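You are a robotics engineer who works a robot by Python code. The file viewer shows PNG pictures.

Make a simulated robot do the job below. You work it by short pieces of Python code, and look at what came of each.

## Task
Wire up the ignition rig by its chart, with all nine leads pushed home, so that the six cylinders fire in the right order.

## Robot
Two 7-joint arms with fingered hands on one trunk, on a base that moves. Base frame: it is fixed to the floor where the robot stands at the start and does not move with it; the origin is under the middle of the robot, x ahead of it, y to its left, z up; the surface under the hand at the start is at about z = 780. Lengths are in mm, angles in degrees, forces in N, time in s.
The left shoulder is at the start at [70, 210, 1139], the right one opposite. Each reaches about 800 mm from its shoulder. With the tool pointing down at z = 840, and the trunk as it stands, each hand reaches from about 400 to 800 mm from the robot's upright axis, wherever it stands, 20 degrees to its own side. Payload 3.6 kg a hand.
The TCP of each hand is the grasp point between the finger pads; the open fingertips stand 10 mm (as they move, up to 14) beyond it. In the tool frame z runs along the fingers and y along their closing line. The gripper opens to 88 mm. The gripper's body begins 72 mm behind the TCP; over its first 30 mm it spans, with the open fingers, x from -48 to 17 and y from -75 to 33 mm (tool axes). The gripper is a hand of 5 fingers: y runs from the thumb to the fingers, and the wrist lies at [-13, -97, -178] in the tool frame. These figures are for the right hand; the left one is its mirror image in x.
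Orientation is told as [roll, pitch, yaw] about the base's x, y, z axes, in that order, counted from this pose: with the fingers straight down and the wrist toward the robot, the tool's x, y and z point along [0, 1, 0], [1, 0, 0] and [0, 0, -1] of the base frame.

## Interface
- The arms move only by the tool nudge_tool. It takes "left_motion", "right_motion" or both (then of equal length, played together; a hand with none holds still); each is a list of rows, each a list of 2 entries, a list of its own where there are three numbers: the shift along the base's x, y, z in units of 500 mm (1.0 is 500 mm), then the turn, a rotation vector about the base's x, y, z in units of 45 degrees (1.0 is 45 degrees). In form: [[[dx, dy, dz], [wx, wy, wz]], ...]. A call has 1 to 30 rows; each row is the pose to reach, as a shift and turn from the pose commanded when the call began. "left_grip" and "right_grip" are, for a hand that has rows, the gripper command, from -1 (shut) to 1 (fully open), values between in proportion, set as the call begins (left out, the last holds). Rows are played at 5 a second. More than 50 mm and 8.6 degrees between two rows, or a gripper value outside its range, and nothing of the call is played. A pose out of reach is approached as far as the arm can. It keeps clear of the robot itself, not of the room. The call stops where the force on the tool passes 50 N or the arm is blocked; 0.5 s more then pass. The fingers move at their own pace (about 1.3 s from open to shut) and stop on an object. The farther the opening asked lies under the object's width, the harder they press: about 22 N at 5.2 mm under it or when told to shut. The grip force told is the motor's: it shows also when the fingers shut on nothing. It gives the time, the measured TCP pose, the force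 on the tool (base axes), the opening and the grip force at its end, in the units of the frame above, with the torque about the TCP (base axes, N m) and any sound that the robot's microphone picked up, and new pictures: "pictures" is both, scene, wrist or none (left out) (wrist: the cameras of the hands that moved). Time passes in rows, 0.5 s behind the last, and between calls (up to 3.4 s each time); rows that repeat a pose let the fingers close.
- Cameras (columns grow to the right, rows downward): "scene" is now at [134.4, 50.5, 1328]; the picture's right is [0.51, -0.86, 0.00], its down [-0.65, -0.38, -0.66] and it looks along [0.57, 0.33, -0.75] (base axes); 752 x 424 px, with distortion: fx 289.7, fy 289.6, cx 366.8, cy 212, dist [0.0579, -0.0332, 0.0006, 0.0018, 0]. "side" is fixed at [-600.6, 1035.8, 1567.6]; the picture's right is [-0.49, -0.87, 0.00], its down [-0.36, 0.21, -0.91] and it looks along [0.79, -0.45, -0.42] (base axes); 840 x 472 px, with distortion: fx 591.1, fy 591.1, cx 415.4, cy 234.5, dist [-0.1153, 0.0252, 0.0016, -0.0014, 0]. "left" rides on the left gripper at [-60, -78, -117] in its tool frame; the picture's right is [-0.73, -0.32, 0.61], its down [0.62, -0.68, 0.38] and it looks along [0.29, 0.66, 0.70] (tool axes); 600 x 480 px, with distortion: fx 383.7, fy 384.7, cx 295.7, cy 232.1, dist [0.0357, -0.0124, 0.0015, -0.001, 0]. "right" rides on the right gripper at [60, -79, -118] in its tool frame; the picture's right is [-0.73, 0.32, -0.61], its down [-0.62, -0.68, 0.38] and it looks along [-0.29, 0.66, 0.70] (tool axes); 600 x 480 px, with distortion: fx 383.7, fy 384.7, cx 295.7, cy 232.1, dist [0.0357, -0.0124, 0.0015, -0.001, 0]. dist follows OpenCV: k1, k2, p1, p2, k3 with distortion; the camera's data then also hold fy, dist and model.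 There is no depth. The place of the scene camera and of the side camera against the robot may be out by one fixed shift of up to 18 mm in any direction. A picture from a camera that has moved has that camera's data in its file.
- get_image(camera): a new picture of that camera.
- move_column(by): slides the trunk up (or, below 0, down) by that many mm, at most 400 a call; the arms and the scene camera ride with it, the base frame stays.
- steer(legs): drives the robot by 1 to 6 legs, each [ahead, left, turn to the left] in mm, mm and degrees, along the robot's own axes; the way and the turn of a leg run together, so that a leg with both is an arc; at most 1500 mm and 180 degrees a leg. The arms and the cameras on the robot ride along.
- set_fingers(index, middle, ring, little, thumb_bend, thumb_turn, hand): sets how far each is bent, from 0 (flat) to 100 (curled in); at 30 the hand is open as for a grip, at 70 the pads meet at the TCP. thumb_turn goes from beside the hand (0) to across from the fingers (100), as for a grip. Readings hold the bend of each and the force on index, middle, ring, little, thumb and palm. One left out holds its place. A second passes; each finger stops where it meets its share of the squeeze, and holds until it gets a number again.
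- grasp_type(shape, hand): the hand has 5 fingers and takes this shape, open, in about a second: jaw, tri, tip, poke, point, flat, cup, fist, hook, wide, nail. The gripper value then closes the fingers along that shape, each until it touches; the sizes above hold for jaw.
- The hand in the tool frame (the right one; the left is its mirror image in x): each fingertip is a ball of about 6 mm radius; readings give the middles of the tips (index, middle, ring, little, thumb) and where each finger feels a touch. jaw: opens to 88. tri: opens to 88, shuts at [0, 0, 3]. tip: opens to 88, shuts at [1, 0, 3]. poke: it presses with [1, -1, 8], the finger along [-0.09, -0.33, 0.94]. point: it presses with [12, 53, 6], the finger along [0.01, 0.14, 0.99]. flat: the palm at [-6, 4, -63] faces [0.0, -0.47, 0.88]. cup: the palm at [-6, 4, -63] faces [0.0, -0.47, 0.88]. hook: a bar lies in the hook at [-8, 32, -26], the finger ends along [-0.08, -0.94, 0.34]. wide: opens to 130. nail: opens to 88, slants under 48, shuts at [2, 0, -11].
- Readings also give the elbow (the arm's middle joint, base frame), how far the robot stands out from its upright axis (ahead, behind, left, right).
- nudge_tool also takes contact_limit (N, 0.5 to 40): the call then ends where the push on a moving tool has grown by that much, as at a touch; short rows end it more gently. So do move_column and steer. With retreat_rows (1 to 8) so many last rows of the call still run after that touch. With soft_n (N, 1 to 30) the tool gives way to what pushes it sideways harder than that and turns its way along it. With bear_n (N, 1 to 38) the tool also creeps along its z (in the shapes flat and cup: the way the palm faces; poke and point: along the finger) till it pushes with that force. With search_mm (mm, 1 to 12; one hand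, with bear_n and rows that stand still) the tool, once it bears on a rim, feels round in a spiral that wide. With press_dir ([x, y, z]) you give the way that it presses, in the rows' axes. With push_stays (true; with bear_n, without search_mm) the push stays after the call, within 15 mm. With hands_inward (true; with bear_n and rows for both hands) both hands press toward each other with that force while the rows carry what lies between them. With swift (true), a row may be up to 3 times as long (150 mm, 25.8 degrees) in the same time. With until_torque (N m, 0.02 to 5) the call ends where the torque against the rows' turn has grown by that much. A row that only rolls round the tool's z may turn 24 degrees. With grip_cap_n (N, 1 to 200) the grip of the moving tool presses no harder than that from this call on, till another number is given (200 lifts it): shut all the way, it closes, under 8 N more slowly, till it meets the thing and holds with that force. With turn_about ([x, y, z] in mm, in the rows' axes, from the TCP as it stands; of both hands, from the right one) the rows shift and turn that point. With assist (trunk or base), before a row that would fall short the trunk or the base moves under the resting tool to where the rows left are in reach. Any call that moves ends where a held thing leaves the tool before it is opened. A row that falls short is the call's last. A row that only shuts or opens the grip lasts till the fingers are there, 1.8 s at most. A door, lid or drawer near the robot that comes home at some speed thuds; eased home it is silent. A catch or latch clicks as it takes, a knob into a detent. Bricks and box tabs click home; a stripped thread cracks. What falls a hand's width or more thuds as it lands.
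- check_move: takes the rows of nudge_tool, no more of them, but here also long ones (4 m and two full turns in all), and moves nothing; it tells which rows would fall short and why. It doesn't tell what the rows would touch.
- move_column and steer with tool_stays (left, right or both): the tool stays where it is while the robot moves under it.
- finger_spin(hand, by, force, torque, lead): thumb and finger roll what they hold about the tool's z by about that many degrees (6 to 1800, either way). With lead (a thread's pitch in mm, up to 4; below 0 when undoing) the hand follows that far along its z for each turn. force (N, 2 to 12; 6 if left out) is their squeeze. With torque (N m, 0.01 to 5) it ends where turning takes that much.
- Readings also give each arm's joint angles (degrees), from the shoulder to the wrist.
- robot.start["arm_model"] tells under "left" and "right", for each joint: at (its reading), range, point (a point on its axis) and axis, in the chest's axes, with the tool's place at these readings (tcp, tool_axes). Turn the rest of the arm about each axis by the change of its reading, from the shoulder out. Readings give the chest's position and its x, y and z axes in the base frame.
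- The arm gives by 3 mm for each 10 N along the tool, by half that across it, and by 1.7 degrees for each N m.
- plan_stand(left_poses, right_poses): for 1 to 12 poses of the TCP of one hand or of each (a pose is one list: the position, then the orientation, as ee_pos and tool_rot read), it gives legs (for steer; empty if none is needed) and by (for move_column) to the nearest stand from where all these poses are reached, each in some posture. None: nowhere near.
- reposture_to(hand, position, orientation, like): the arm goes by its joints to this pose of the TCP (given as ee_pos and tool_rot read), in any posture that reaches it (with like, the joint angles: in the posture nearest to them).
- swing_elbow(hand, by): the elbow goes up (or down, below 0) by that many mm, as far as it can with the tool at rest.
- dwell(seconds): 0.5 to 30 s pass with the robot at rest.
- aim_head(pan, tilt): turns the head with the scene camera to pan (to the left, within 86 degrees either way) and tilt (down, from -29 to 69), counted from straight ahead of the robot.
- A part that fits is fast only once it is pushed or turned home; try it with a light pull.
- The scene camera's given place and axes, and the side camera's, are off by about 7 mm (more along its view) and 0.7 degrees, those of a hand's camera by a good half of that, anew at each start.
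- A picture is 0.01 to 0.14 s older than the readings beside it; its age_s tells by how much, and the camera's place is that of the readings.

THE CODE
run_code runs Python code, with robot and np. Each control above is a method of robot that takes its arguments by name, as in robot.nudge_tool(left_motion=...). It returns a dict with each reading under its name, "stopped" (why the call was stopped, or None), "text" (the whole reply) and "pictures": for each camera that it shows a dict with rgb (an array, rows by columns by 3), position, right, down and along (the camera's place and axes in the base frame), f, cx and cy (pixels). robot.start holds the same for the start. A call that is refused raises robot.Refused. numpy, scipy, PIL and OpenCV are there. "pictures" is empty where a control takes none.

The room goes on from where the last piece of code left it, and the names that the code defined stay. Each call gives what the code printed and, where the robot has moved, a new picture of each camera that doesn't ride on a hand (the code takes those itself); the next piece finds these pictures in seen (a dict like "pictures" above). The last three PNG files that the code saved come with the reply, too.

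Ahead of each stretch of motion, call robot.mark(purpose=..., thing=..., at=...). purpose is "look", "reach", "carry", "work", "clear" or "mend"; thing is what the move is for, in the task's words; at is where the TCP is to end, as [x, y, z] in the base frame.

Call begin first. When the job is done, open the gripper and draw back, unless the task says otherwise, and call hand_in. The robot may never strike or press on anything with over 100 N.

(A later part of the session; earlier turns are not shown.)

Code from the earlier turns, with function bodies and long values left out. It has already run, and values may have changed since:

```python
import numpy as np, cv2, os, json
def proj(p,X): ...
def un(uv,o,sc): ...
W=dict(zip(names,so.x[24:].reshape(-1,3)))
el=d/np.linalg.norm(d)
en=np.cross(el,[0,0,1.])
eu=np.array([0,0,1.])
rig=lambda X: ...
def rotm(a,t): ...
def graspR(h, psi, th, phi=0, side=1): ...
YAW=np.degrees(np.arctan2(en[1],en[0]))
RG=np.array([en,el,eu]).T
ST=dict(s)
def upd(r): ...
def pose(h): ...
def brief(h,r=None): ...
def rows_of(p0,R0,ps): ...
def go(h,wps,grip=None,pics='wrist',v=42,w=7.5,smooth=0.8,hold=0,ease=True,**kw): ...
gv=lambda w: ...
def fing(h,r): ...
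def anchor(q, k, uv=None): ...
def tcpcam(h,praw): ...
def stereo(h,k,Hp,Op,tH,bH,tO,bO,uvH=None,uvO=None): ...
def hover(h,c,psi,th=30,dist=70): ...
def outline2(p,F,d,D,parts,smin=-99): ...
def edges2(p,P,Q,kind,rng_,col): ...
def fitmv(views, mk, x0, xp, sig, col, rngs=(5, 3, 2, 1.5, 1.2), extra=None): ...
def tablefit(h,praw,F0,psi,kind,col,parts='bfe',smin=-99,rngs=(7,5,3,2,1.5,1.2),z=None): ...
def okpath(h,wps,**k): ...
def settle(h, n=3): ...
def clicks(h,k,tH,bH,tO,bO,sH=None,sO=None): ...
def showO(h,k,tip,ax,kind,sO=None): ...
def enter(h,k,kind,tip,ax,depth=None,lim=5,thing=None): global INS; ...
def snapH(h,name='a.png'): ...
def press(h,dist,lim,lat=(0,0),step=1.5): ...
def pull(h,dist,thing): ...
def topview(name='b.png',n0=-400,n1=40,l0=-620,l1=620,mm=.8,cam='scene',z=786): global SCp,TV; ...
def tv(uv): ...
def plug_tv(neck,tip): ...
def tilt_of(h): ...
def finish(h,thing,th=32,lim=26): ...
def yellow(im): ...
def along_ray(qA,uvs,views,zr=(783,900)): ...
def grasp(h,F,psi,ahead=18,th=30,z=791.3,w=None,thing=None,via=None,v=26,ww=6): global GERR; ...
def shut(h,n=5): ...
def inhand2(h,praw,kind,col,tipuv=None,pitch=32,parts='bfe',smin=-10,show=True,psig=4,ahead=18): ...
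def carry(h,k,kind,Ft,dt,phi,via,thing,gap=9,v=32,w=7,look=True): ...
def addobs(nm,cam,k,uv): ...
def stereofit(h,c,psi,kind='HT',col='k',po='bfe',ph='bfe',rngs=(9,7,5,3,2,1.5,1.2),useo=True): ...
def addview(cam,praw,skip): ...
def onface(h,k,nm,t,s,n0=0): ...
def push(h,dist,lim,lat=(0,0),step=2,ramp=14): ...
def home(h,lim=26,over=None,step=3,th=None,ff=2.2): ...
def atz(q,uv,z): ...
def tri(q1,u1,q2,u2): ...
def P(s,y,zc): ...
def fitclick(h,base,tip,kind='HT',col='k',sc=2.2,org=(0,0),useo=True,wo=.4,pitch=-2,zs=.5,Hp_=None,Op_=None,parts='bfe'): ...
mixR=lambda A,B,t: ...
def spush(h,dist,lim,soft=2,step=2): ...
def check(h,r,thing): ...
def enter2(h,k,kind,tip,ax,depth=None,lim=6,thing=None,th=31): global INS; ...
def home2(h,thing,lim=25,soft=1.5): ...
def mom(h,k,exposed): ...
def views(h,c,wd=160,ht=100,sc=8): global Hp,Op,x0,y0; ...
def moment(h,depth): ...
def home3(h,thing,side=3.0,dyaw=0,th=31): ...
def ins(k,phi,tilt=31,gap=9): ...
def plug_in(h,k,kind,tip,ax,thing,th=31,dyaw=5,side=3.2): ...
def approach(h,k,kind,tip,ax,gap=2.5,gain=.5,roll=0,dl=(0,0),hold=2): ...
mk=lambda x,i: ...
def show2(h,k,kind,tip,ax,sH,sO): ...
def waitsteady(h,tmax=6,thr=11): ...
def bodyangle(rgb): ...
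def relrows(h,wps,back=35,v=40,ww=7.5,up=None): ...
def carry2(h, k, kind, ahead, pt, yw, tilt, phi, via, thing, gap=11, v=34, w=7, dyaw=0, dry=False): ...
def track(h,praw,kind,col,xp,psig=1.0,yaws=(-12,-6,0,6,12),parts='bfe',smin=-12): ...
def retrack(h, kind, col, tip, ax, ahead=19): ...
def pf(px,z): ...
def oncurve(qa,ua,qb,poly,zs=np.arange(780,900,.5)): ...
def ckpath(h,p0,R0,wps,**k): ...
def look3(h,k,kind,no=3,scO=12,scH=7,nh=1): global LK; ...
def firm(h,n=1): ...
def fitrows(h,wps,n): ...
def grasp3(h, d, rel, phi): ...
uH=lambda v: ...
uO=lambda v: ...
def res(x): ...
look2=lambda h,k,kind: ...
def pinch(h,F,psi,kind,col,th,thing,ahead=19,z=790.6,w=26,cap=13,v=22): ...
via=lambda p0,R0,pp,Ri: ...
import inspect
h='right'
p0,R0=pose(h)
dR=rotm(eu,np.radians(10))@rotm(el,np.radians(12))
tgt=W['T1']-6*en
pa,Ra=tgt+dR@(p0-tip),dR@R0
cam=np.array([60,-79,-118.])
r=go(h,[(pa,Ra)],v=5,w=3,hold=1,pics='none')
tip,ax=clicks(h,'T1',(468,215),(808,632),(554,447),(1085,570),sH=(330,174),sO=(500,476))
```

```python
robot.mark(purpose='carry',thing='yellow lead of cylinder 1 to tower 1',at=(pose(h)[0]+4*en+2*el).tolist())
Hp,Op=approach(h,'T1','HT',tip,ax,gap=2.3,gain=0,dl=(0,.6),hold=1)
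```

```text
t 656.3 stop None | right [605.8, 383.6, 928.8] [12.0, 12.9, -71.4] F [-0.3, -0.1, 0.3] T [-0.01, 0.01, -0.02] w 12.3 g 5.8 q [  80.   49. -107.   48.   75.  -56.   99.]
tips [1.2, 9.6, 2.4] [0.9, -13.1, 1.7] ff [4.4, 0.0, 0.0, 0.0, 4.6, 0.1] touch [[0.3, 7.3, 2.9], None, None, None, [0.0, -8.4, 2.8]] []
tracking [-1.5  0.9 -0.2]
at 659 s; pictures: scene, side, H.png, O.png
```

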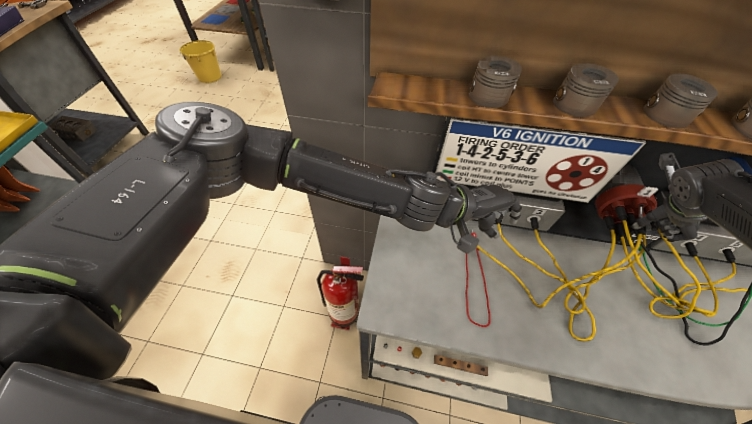

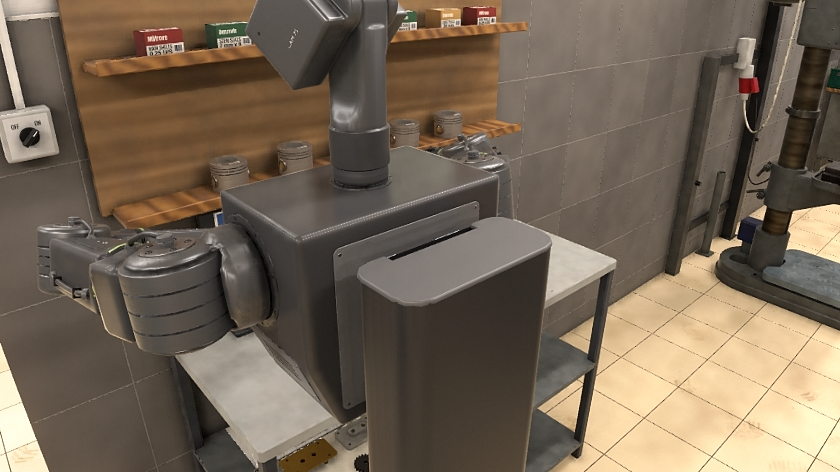

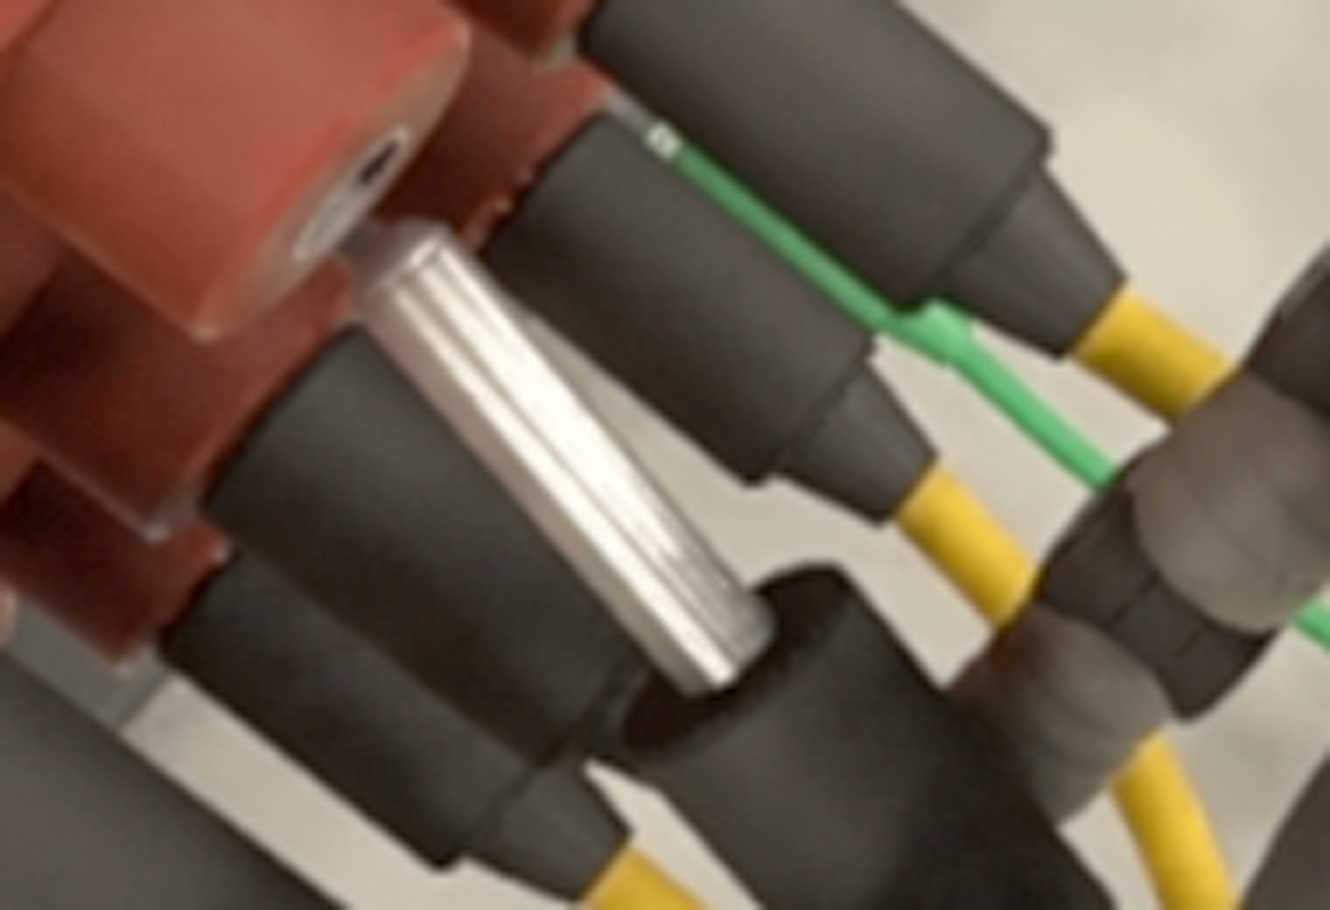

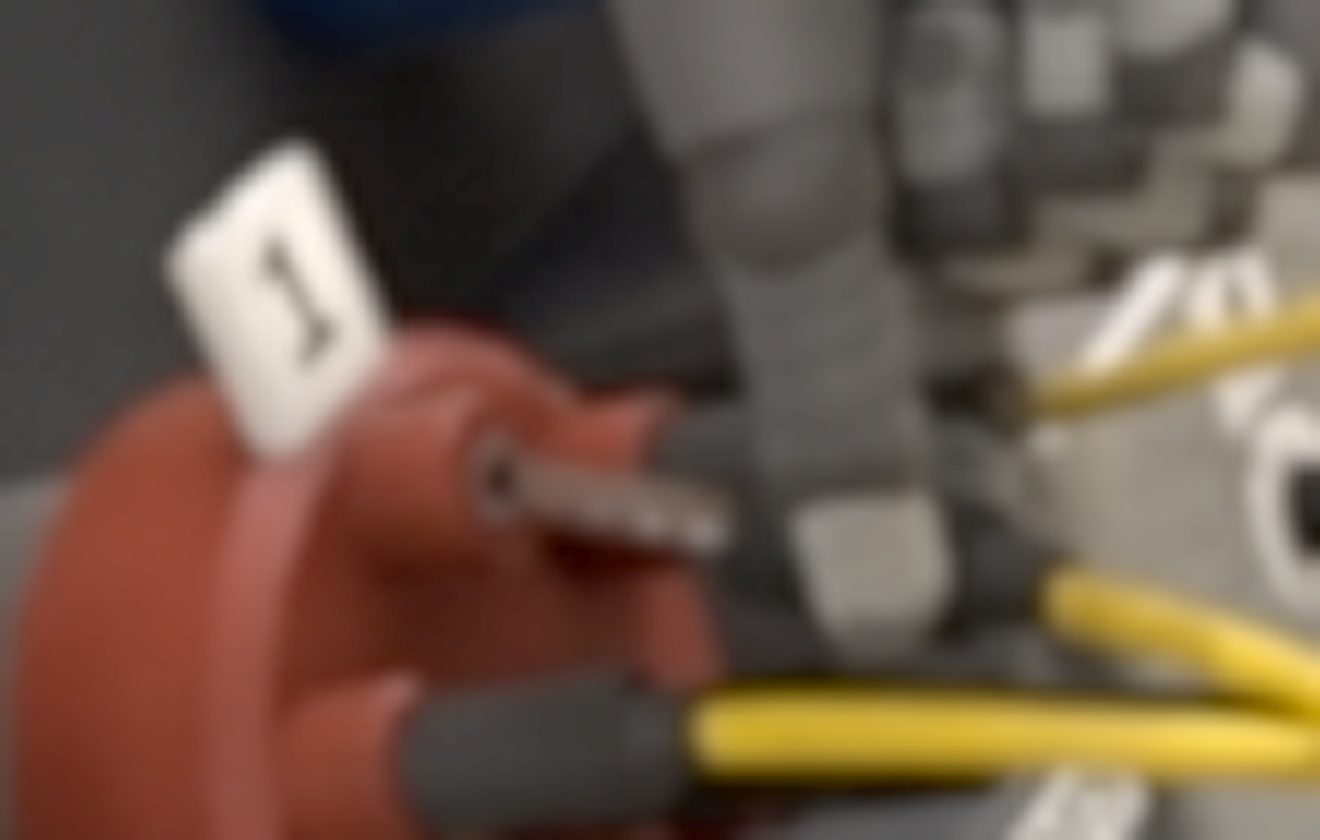

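```python
tip,ax=clicks(h,'T1',(373,236),(718,645),(510,477),(1042,594),sH=(351,195),sO=(500,476))
print(RG.T@(tip-3*(ax-(ax@en)*en)-W['T1']), tilt_of(h))
```

```text
anchor shifts [ 0.7  0.6 -0.1] [-1.  -0.8  0.1] | tip-socket [-2.2  1.  -0.1] axis l,z [-4.3 20.5] obs px resid [0.2 0.1]
tool tip [49.6  4.8 -5.2] pitch -11.1 yaw 5.9
[-2.2  1.2 -1.2] 10.418282196277607
at 659 s; pictures: none, as the robot has not moved
```

```python
tipb=tip+0.3*eu
r=enter2(h,'T1','HT',tipb,ax,thing='yellow lead at tower 1',lim=5,th=24,depth=14)
Hp,Op=look3(h,'T1','HT')
```

```text
t 661.7 stop None | right [618.2, 380.8, 948.0] [25.4, 12.8, -71.3] F [-3.1, -1.9, -2.3] T [0.0, 0.01, 0.01] w 13.4 g 11.3 q [  80.   56. -106.   59.   66.  -47.  114.]
tips [0.1, 7.8, 2.5] [0.2, -11.7, 2.0] ff [6.4, 0.0, 0.0, 0.1, 5.8, 0.0] touch [[0.9, 5.3, 2.0], None, None, None, [-0.2, -10.4, 1.7]] []
depth 12.9 to home [17.1  0.2 -0.1] F rig [-3.4 -1.2 -2.3] tilt 24
at 663 s; pictures: scene, side, H.png, O.png
```

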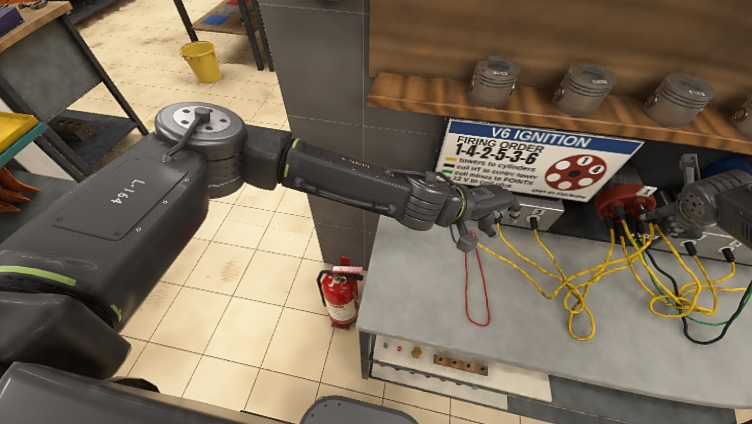

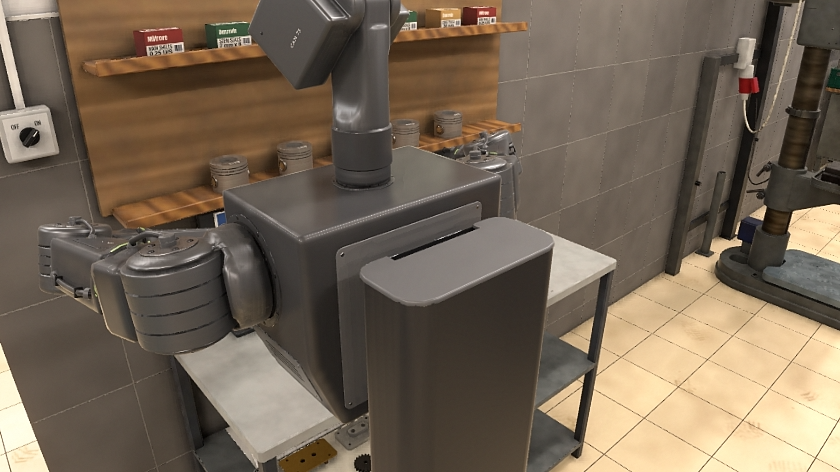

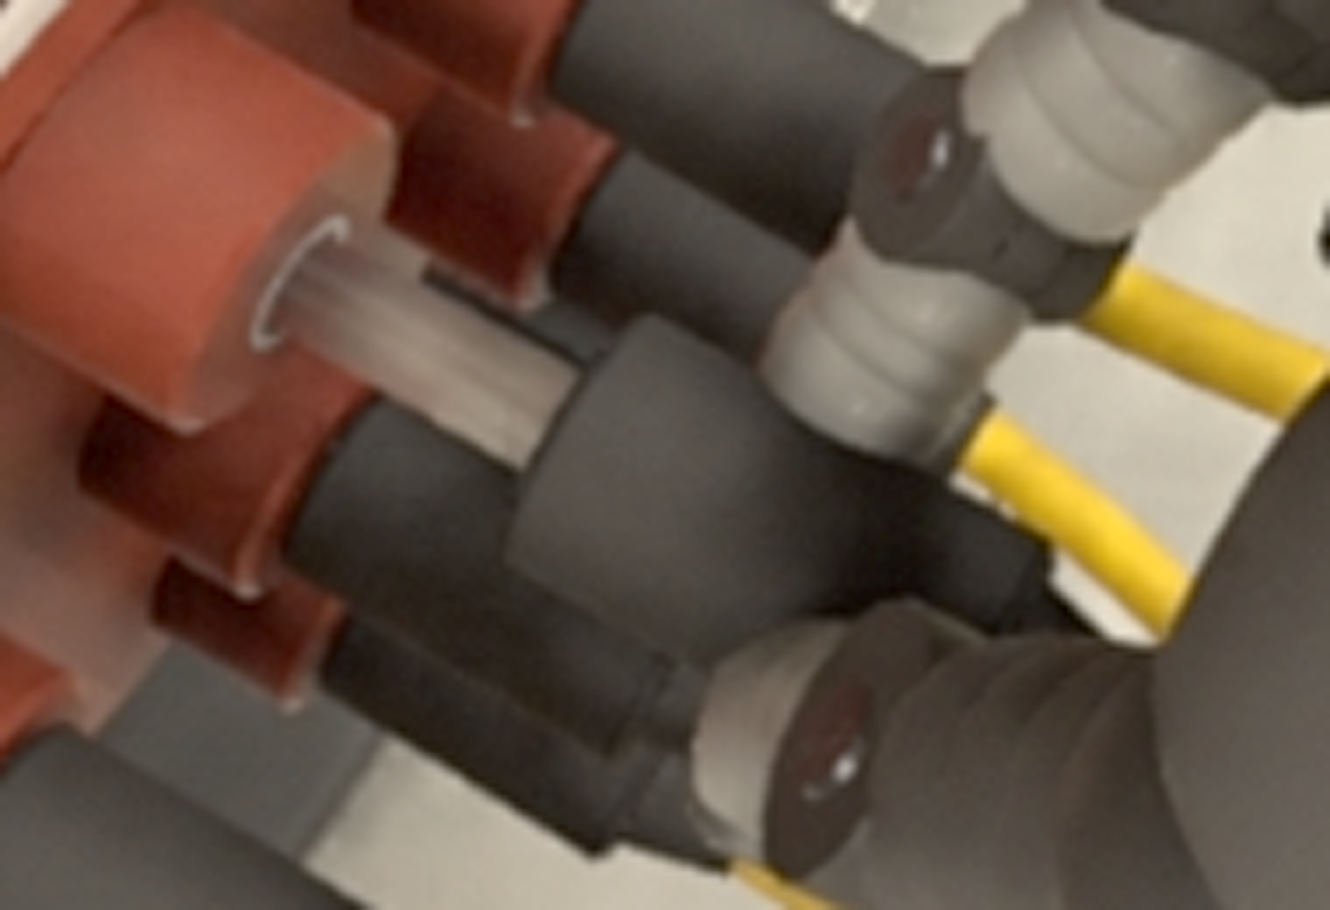

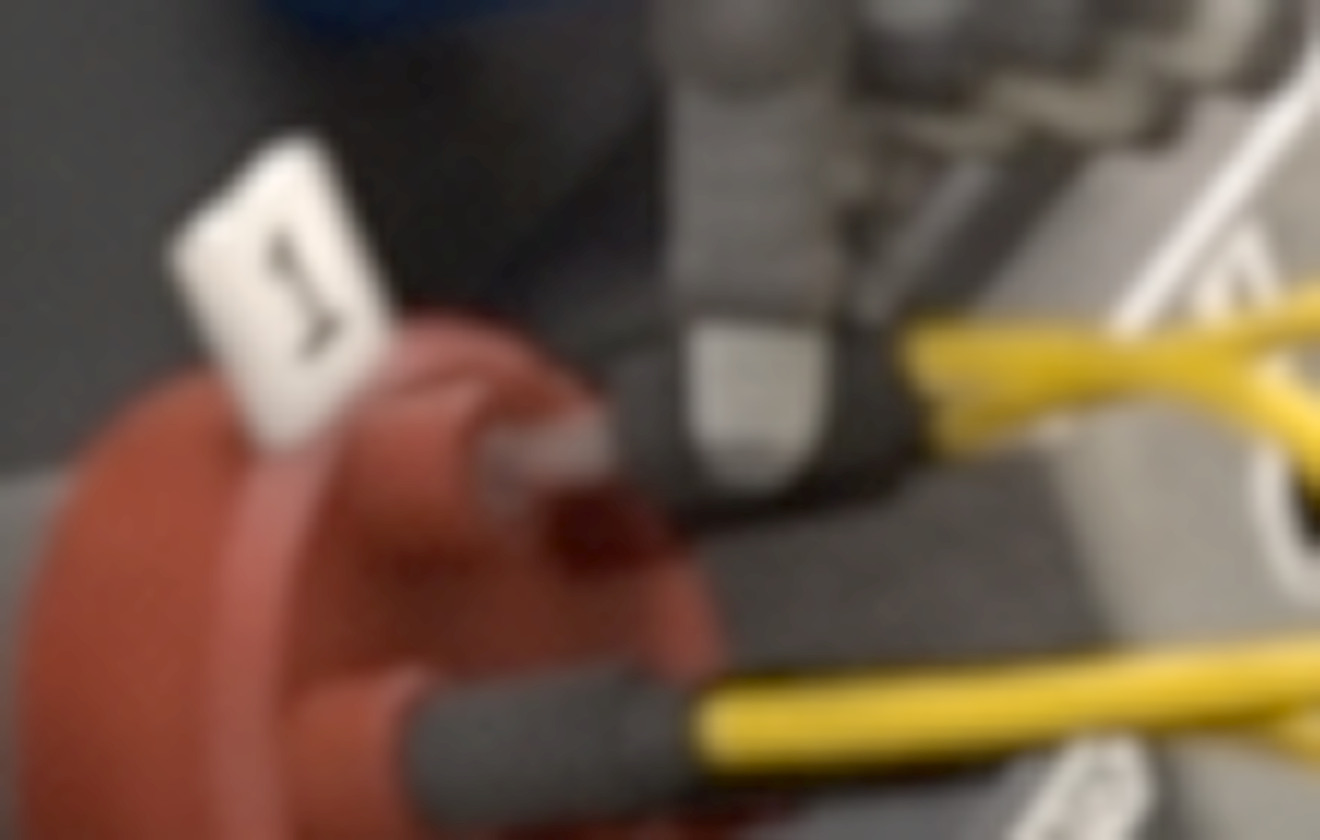

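```python
p0,R0=pose(h)
for nm,v in (('tcp',[0,0,0]),('index',[.1,7.8,2.5]),('thumb',[.2,-11.7,2.0])): print(nm,RG.T@(p0+R0@v-W['T1']))
q,sh=anchor(tcpcam(h,Hp),'T1',un((298,283),LK['H'][1],LK['H'][2])); print('anchor shift H',RG.T@sh)
for n_ in (0,-14,-15,-16,-17,-18): print(n_,((proj(q,W['T1']+n_*en)[0]-LK['H'][1])*7).round())
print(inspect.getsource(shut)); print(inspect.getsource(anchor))
```

```text
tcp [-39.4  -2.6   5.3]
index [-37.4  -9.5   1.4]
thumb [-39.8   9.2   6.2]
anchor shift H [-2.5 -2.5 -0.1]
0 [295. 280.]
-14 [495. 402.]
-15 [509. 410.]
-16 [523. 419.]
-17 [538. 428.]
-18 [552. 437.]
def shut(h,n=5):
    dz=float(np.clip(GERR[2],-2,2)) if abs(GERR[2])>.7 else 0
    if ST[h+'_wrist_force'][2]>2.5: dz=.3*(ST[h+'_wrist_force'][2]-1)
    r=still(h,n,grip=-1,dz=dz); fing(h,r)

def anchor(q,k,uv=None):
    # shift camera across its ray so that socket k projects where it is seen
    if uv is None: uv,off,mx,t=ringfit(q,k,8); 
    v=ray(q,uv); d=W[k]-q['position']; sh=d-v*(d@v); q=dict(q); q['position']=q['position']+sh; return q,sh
at 663 s; pictures: none, as the robot has not moved
```

```python
Hp,Op=look3(h,'T1','HT')
r=upd(robot.dwell(seconds=0.5)) if False else None
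print(RG.T@(pose(h)[0]-W['T1']))
```

```text
[-39.4  -2.6   5.3]
at 664 s; pictures: H.png, O.png
```

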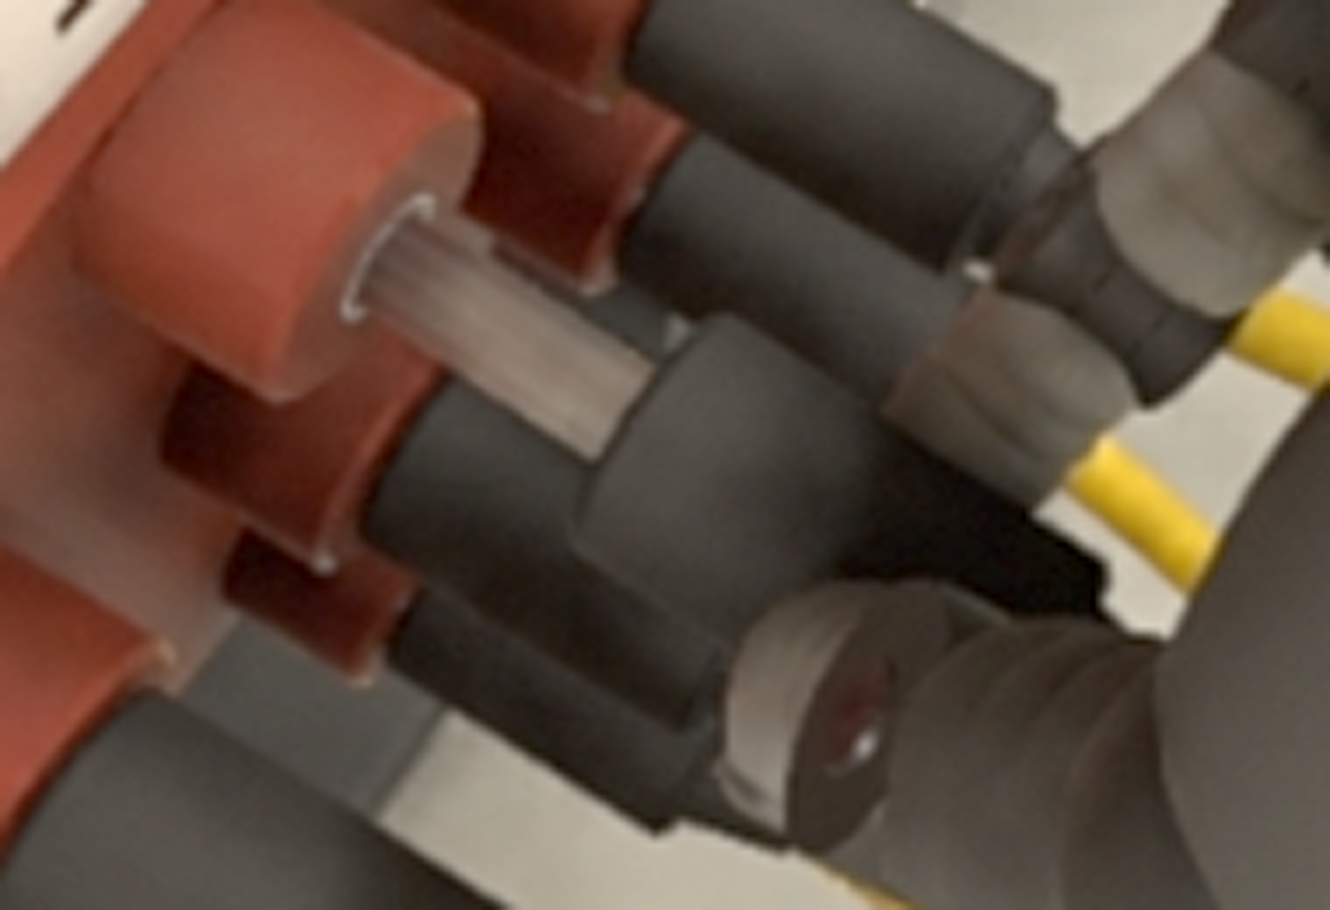

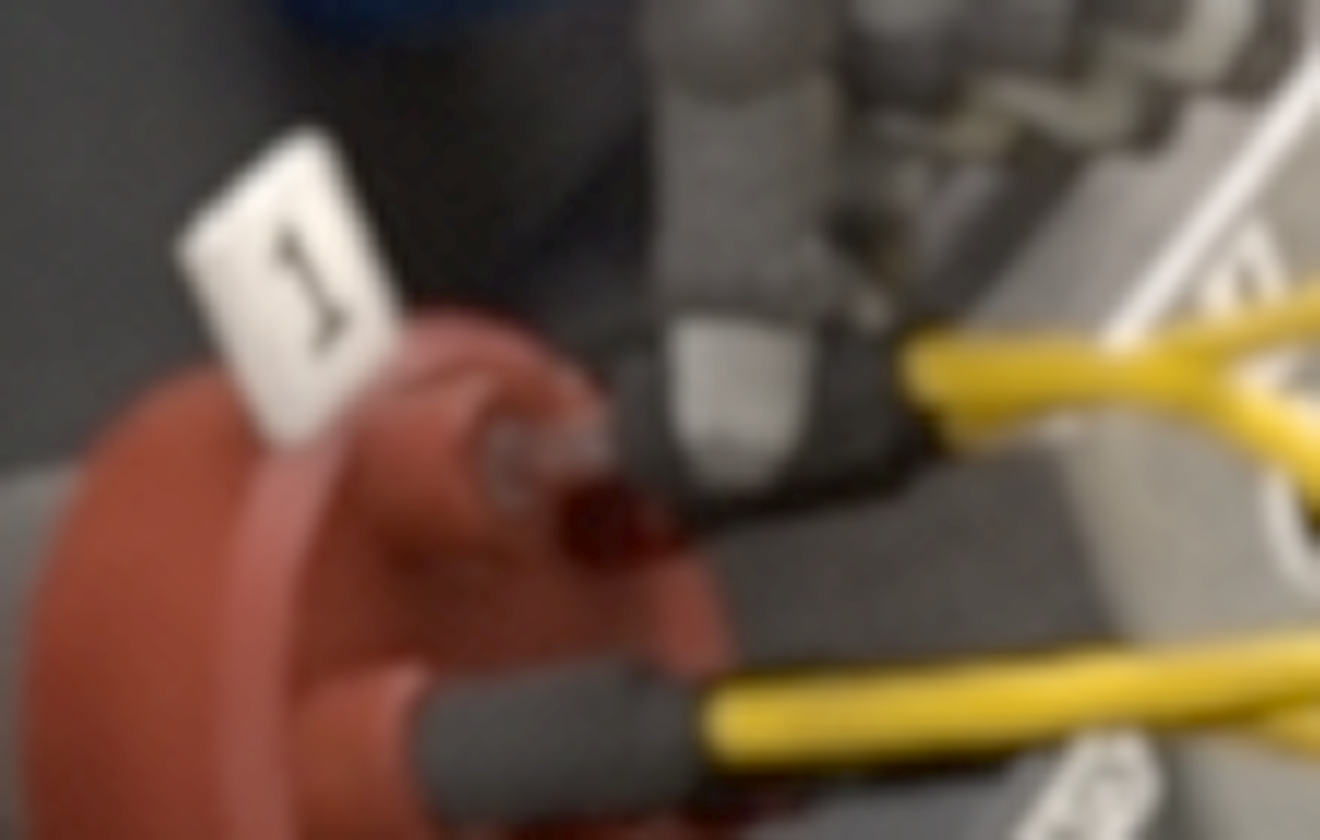

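```python
r=upd(robot.dwell(seconds=0.5)); brief(h); fing(h,r)
Hp,Op=look3(h,'T1','HT')
p0,R0=pose(h); print(RG.T@(p0-W['T1']),'F',RG.T@ST[h+'_wrist_force']); print([k for k in r.keys()])
```

```text
t 664.4 stop None | right [619.8, 381.7, 946.9] [25.5, 12.8, -71.1] F [-3.1, -0.9, -1.5] T [-0.03, 0.01, 0.04] w 10.9 g 13.3 q [  80.   56. -106.   59.   66.  -47.  114.]
tips [0.1, 7.8, 2.5] [2.0, -11.0, 1.3] ff [9.9, 0.0, 0.1, 0.0, 9.9, 0.0] touch [[1.4, 5.5, 2.3], None, None, None, [2.0, -10.1, 2.0]] []
[-37.6  -2.1   4.2] F [-3.2 -0.3 -1.5]
['stopped', 'text', 'time_s', 'left_ee_pos', 'left_tool_rot', 'left_wrist_force', 'left_mean force', 'left_wrist_torque', 'left_gripper_width', 'left_gripper_force', 'left_shape', 'left_bend', 'left_finger forces', 'left_fingertips', 'left_joint angles', 'left_elbow', 'right_ee_pos', 'right_tool_rot', 'right_wrist_force', 'right_mean force', 'right_wrist_torque', 'right_gripper_width', 'right_gripper_force', 'right_shape', 'right_bend', 'right_finger forces', 'right_fingertips', 'right_touch', 'right_joint angles', 'right_elbow', 'trunk travel left (down, up)', 'robot x, y, heading', 'stands out', 'chest position', 'chest axes', 'head pan, tilt', 'pictures']
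at 664 s; pictures: scene, side, H.png, O.png
```

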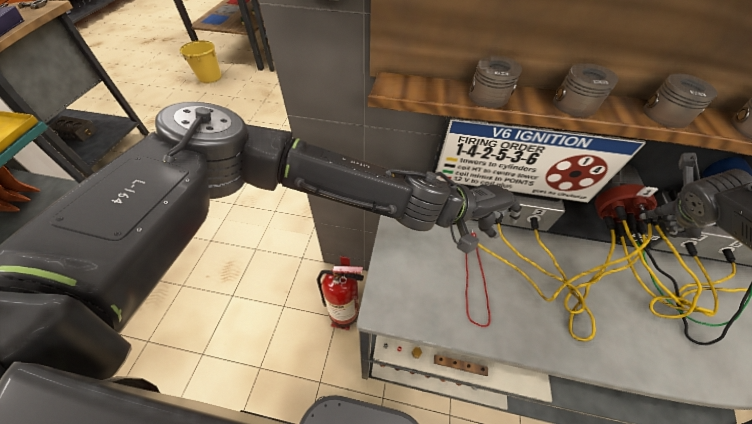

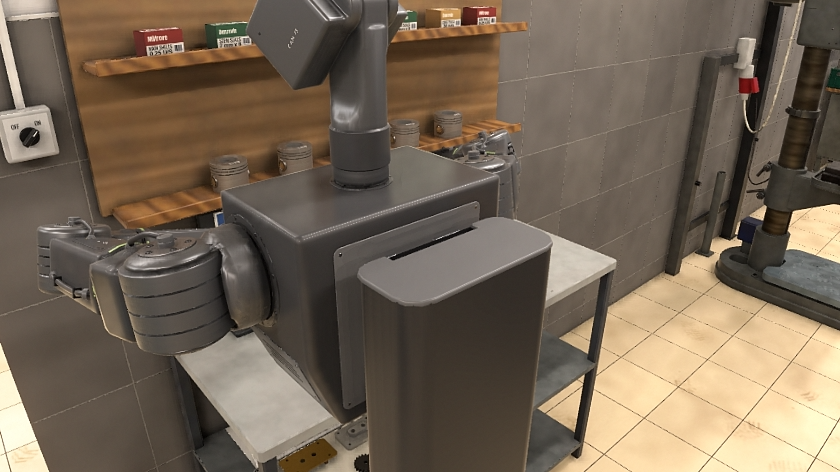

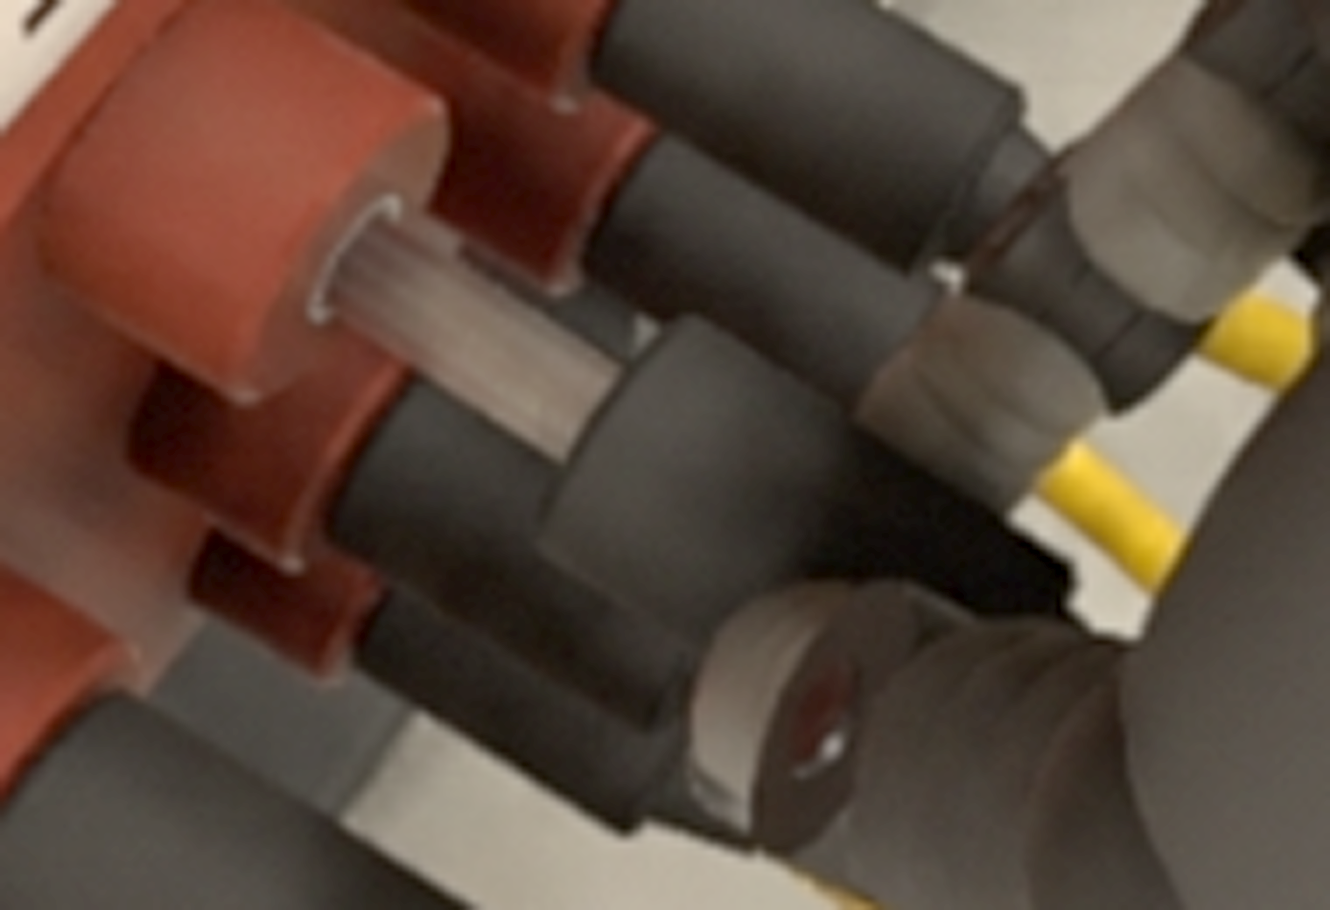

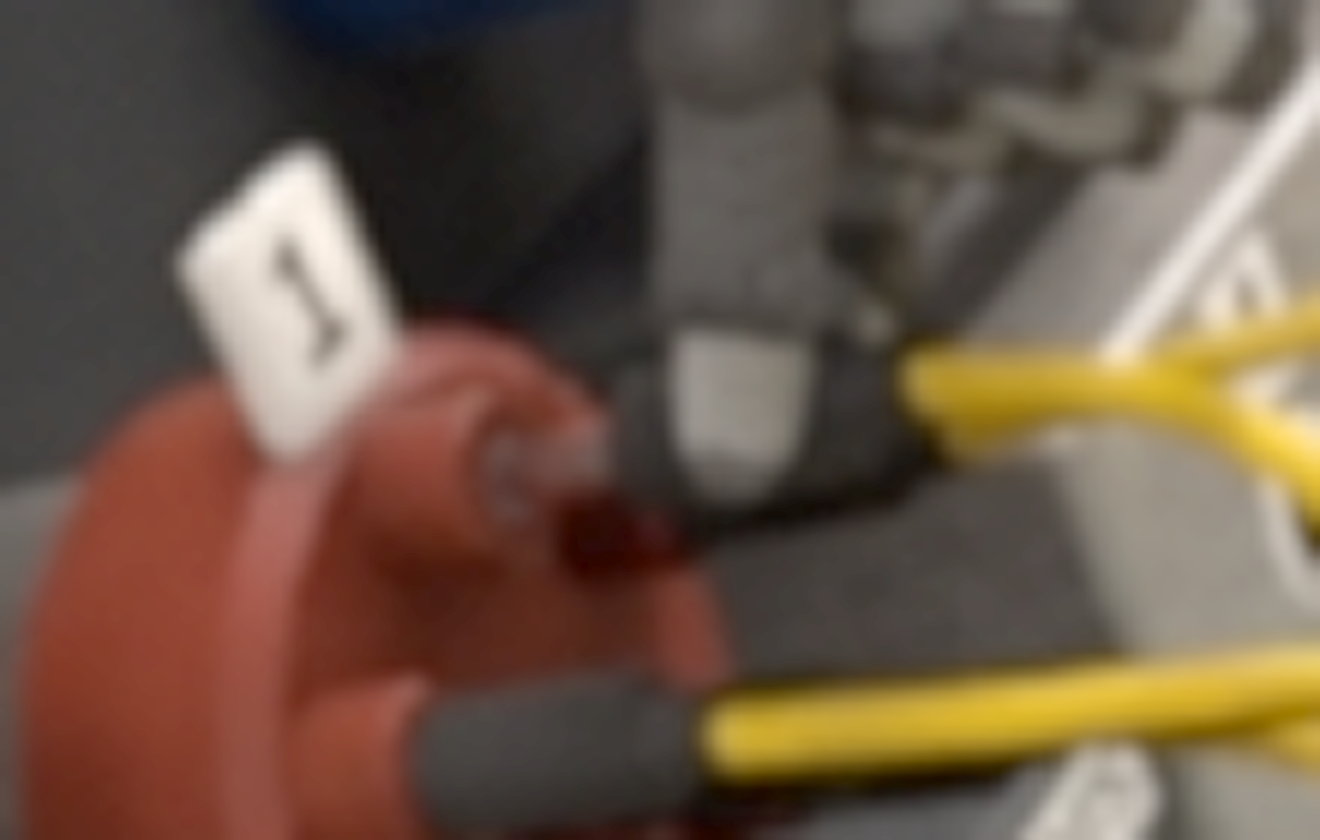

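```python
p0,R0=pose(h); m=np.array([0,0,2.6]); ps=[]
for f in np.linspace(0,1,5)[1:]:
    R=rotm(eu,np.radians(-3*f))@R0@rotm(np.array([0,1.,0]),np.radians(6*f))
    ps.append((p0+R0@m-R@m+f*(6.5*en-1.3*eu+.3*el),R))
robot.mark(purpose='work',thing='yellow lead at tower 1',at=INS['home'].tolist())
r=upd(robot.nudge_tool(right_motion=rows_of(p0,R0,ps),contact_limit=5)); brief(h); fing(h,r)
print(RG.T@(pose(h)[0]-W['T1']),'F',RG.T@ST[h+'_wrist_force'],'tilt',tilt_of(h))
Hp,Op=look3(h,'T1','HT')
```

```text
t 665.8 stop stopped in row 4 (right hand): the force on the tool changed by as much as was asked; the commanded pose now lies on the row's line, as far along as the tool got | right [620.9, 381.7, 947.5] [29.4, 12.5, -73.4] F [-3.4, -1.7, -2.2] T [0.02, 0.0, 0.02] w 10.7 g 12.9 q [  80.   57. -107.   61.   61.  -44.  123.]
tips [0.1, 7.8, 2.5] [0.8, -9.9, 2.1] ff [10.7, 0.0, 0.0, 0.0, 10.0, 0.0] touch [[1.0, 5.9, 1.9], None, None, None, [1.0, -9.0, 1.9]] []
[-36.6  -2.3   4.8] F [-3.7 -1.  -2.2] tilt 28.304067643101508
at 666 s; pictures: scene, side, H.png, O.png
```

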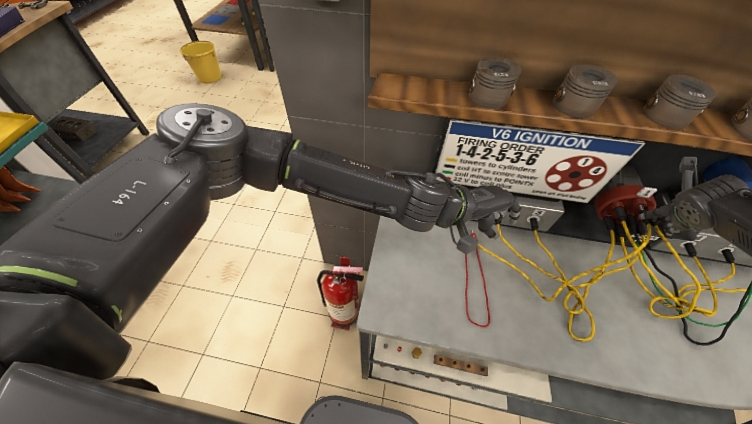

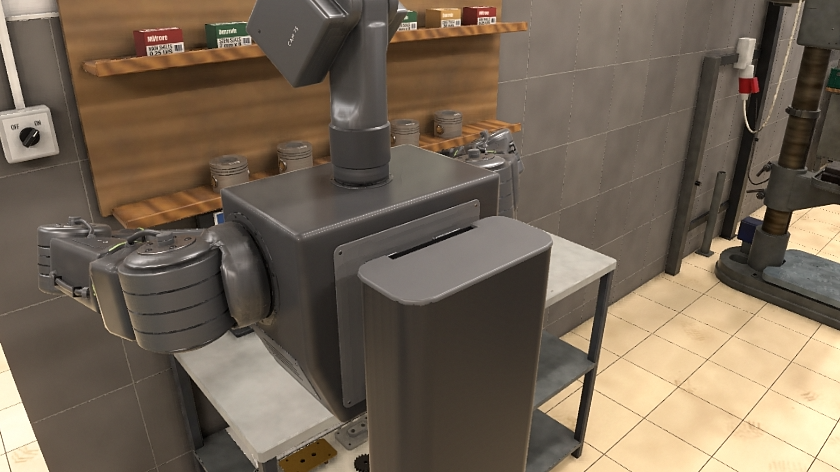

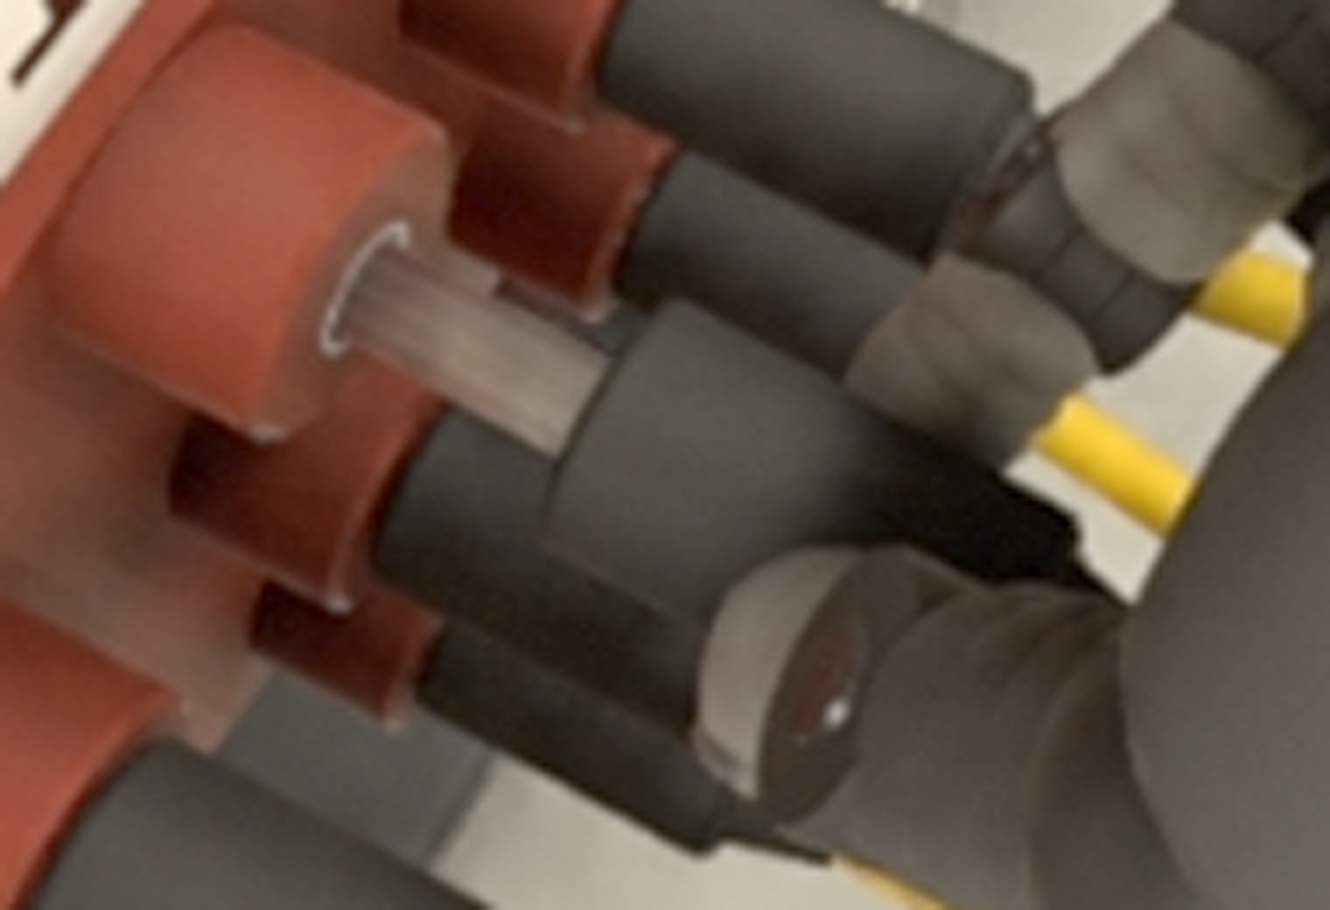

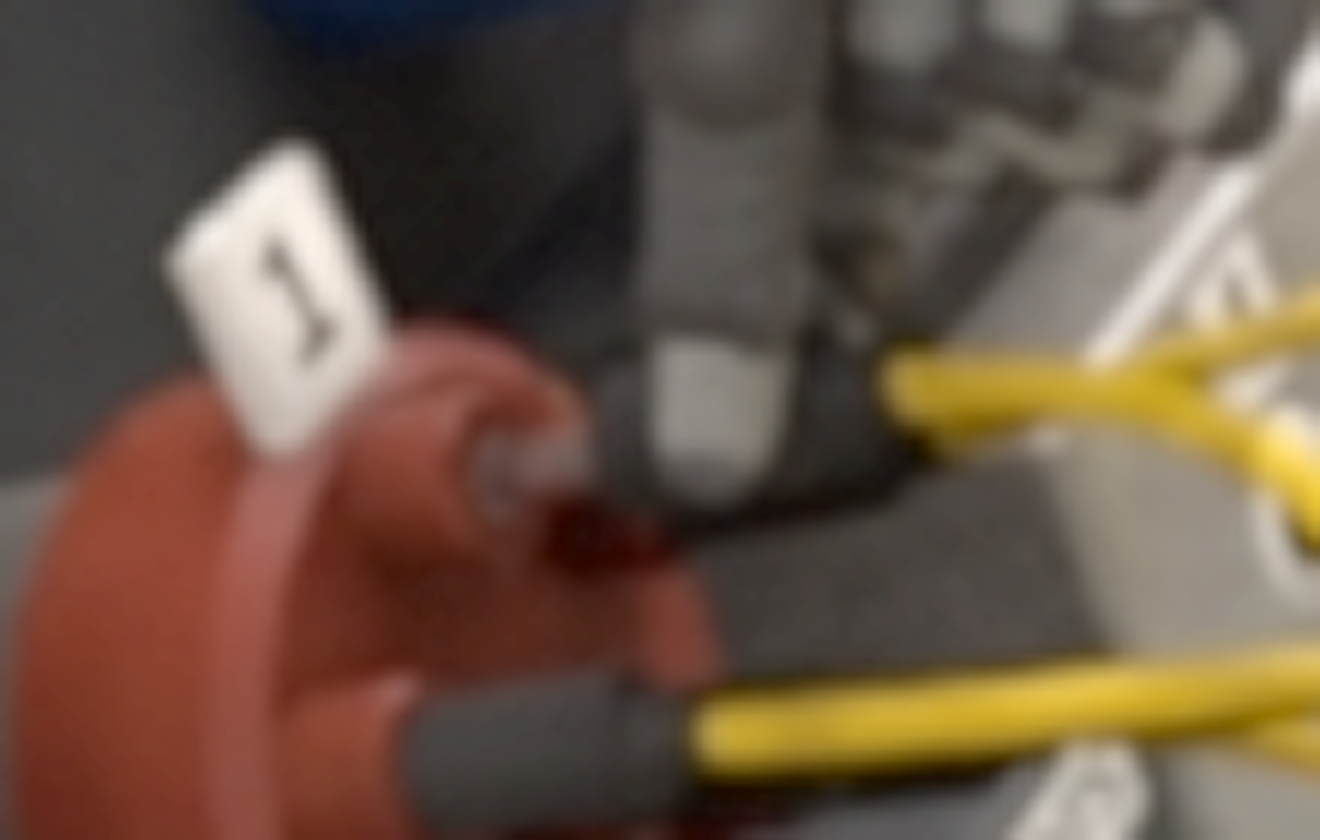

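```python
q,sh=anchor(tcpcam(h,Hp),'T1',un((363,287),LK['H'][1],LK['H'][2])); print('anchor shift H',RG.T@sh)
print([(n_,((proj(q,W['T1']+n_*en)[0]-LK['H'][1])*7).round().tolist()) for n_ in (-14,-15,-16,-17)])
p0,R0=pose(h); Rn=graspR(h,YAW+1,32,13); mid=np.array([.4,-.5,2.6])
pn=W['T1']-35.5*en-1.0*eu-Rn@mid-0.5*sh
print(RG.T@(pn-p0))
robot.mark(purpose='mend',thing='yellow lead at tower 1',at=pn.tolist())
ps=[(p0,R0)]*2+[(p0+(pn-p0)*f,mixR(R0,Rn,f)) for f in (.4,.8,1)]
r=upd(robot.nudge_tool(right_motion=rows_of(p0,R0,ps),right_grip=gv(21))); brief(h); fing(h,r)
print(RG.T@(pose(h)[0]-pn))
Hp,Op=look3(h,'T1','HT')
```

```text
anchor shift H [ 0.2  0.8 -0.2]
[(-14, [564.0, 389.0]), (-15, [579.0, 397.0]), (-16, [593.0, 404.0]), (-17, [608.0, 412.0])]
[-0.7  0.9 -3.9]
t 668.5 stop None | right [620.5, 382.4, 942.9] [32.3, 13.2, -77.7] F [0.5, -0.7, -0.1] T [0.01, -0.01, 0.01] w 23.7 g 0.0 q [  79.   57. -107.   63.   56.  -45.  133.]
tips [0.1, 17.1, 2.9] [0.4, -17.2, 2.7] ff [0.0, 0.1, 0.0, 0.1, 0.0, 0.0] touch None []
[ 0.5 -0.1 -0.7]
at 669 s; pictures: scene, side, H.png, O.png
```

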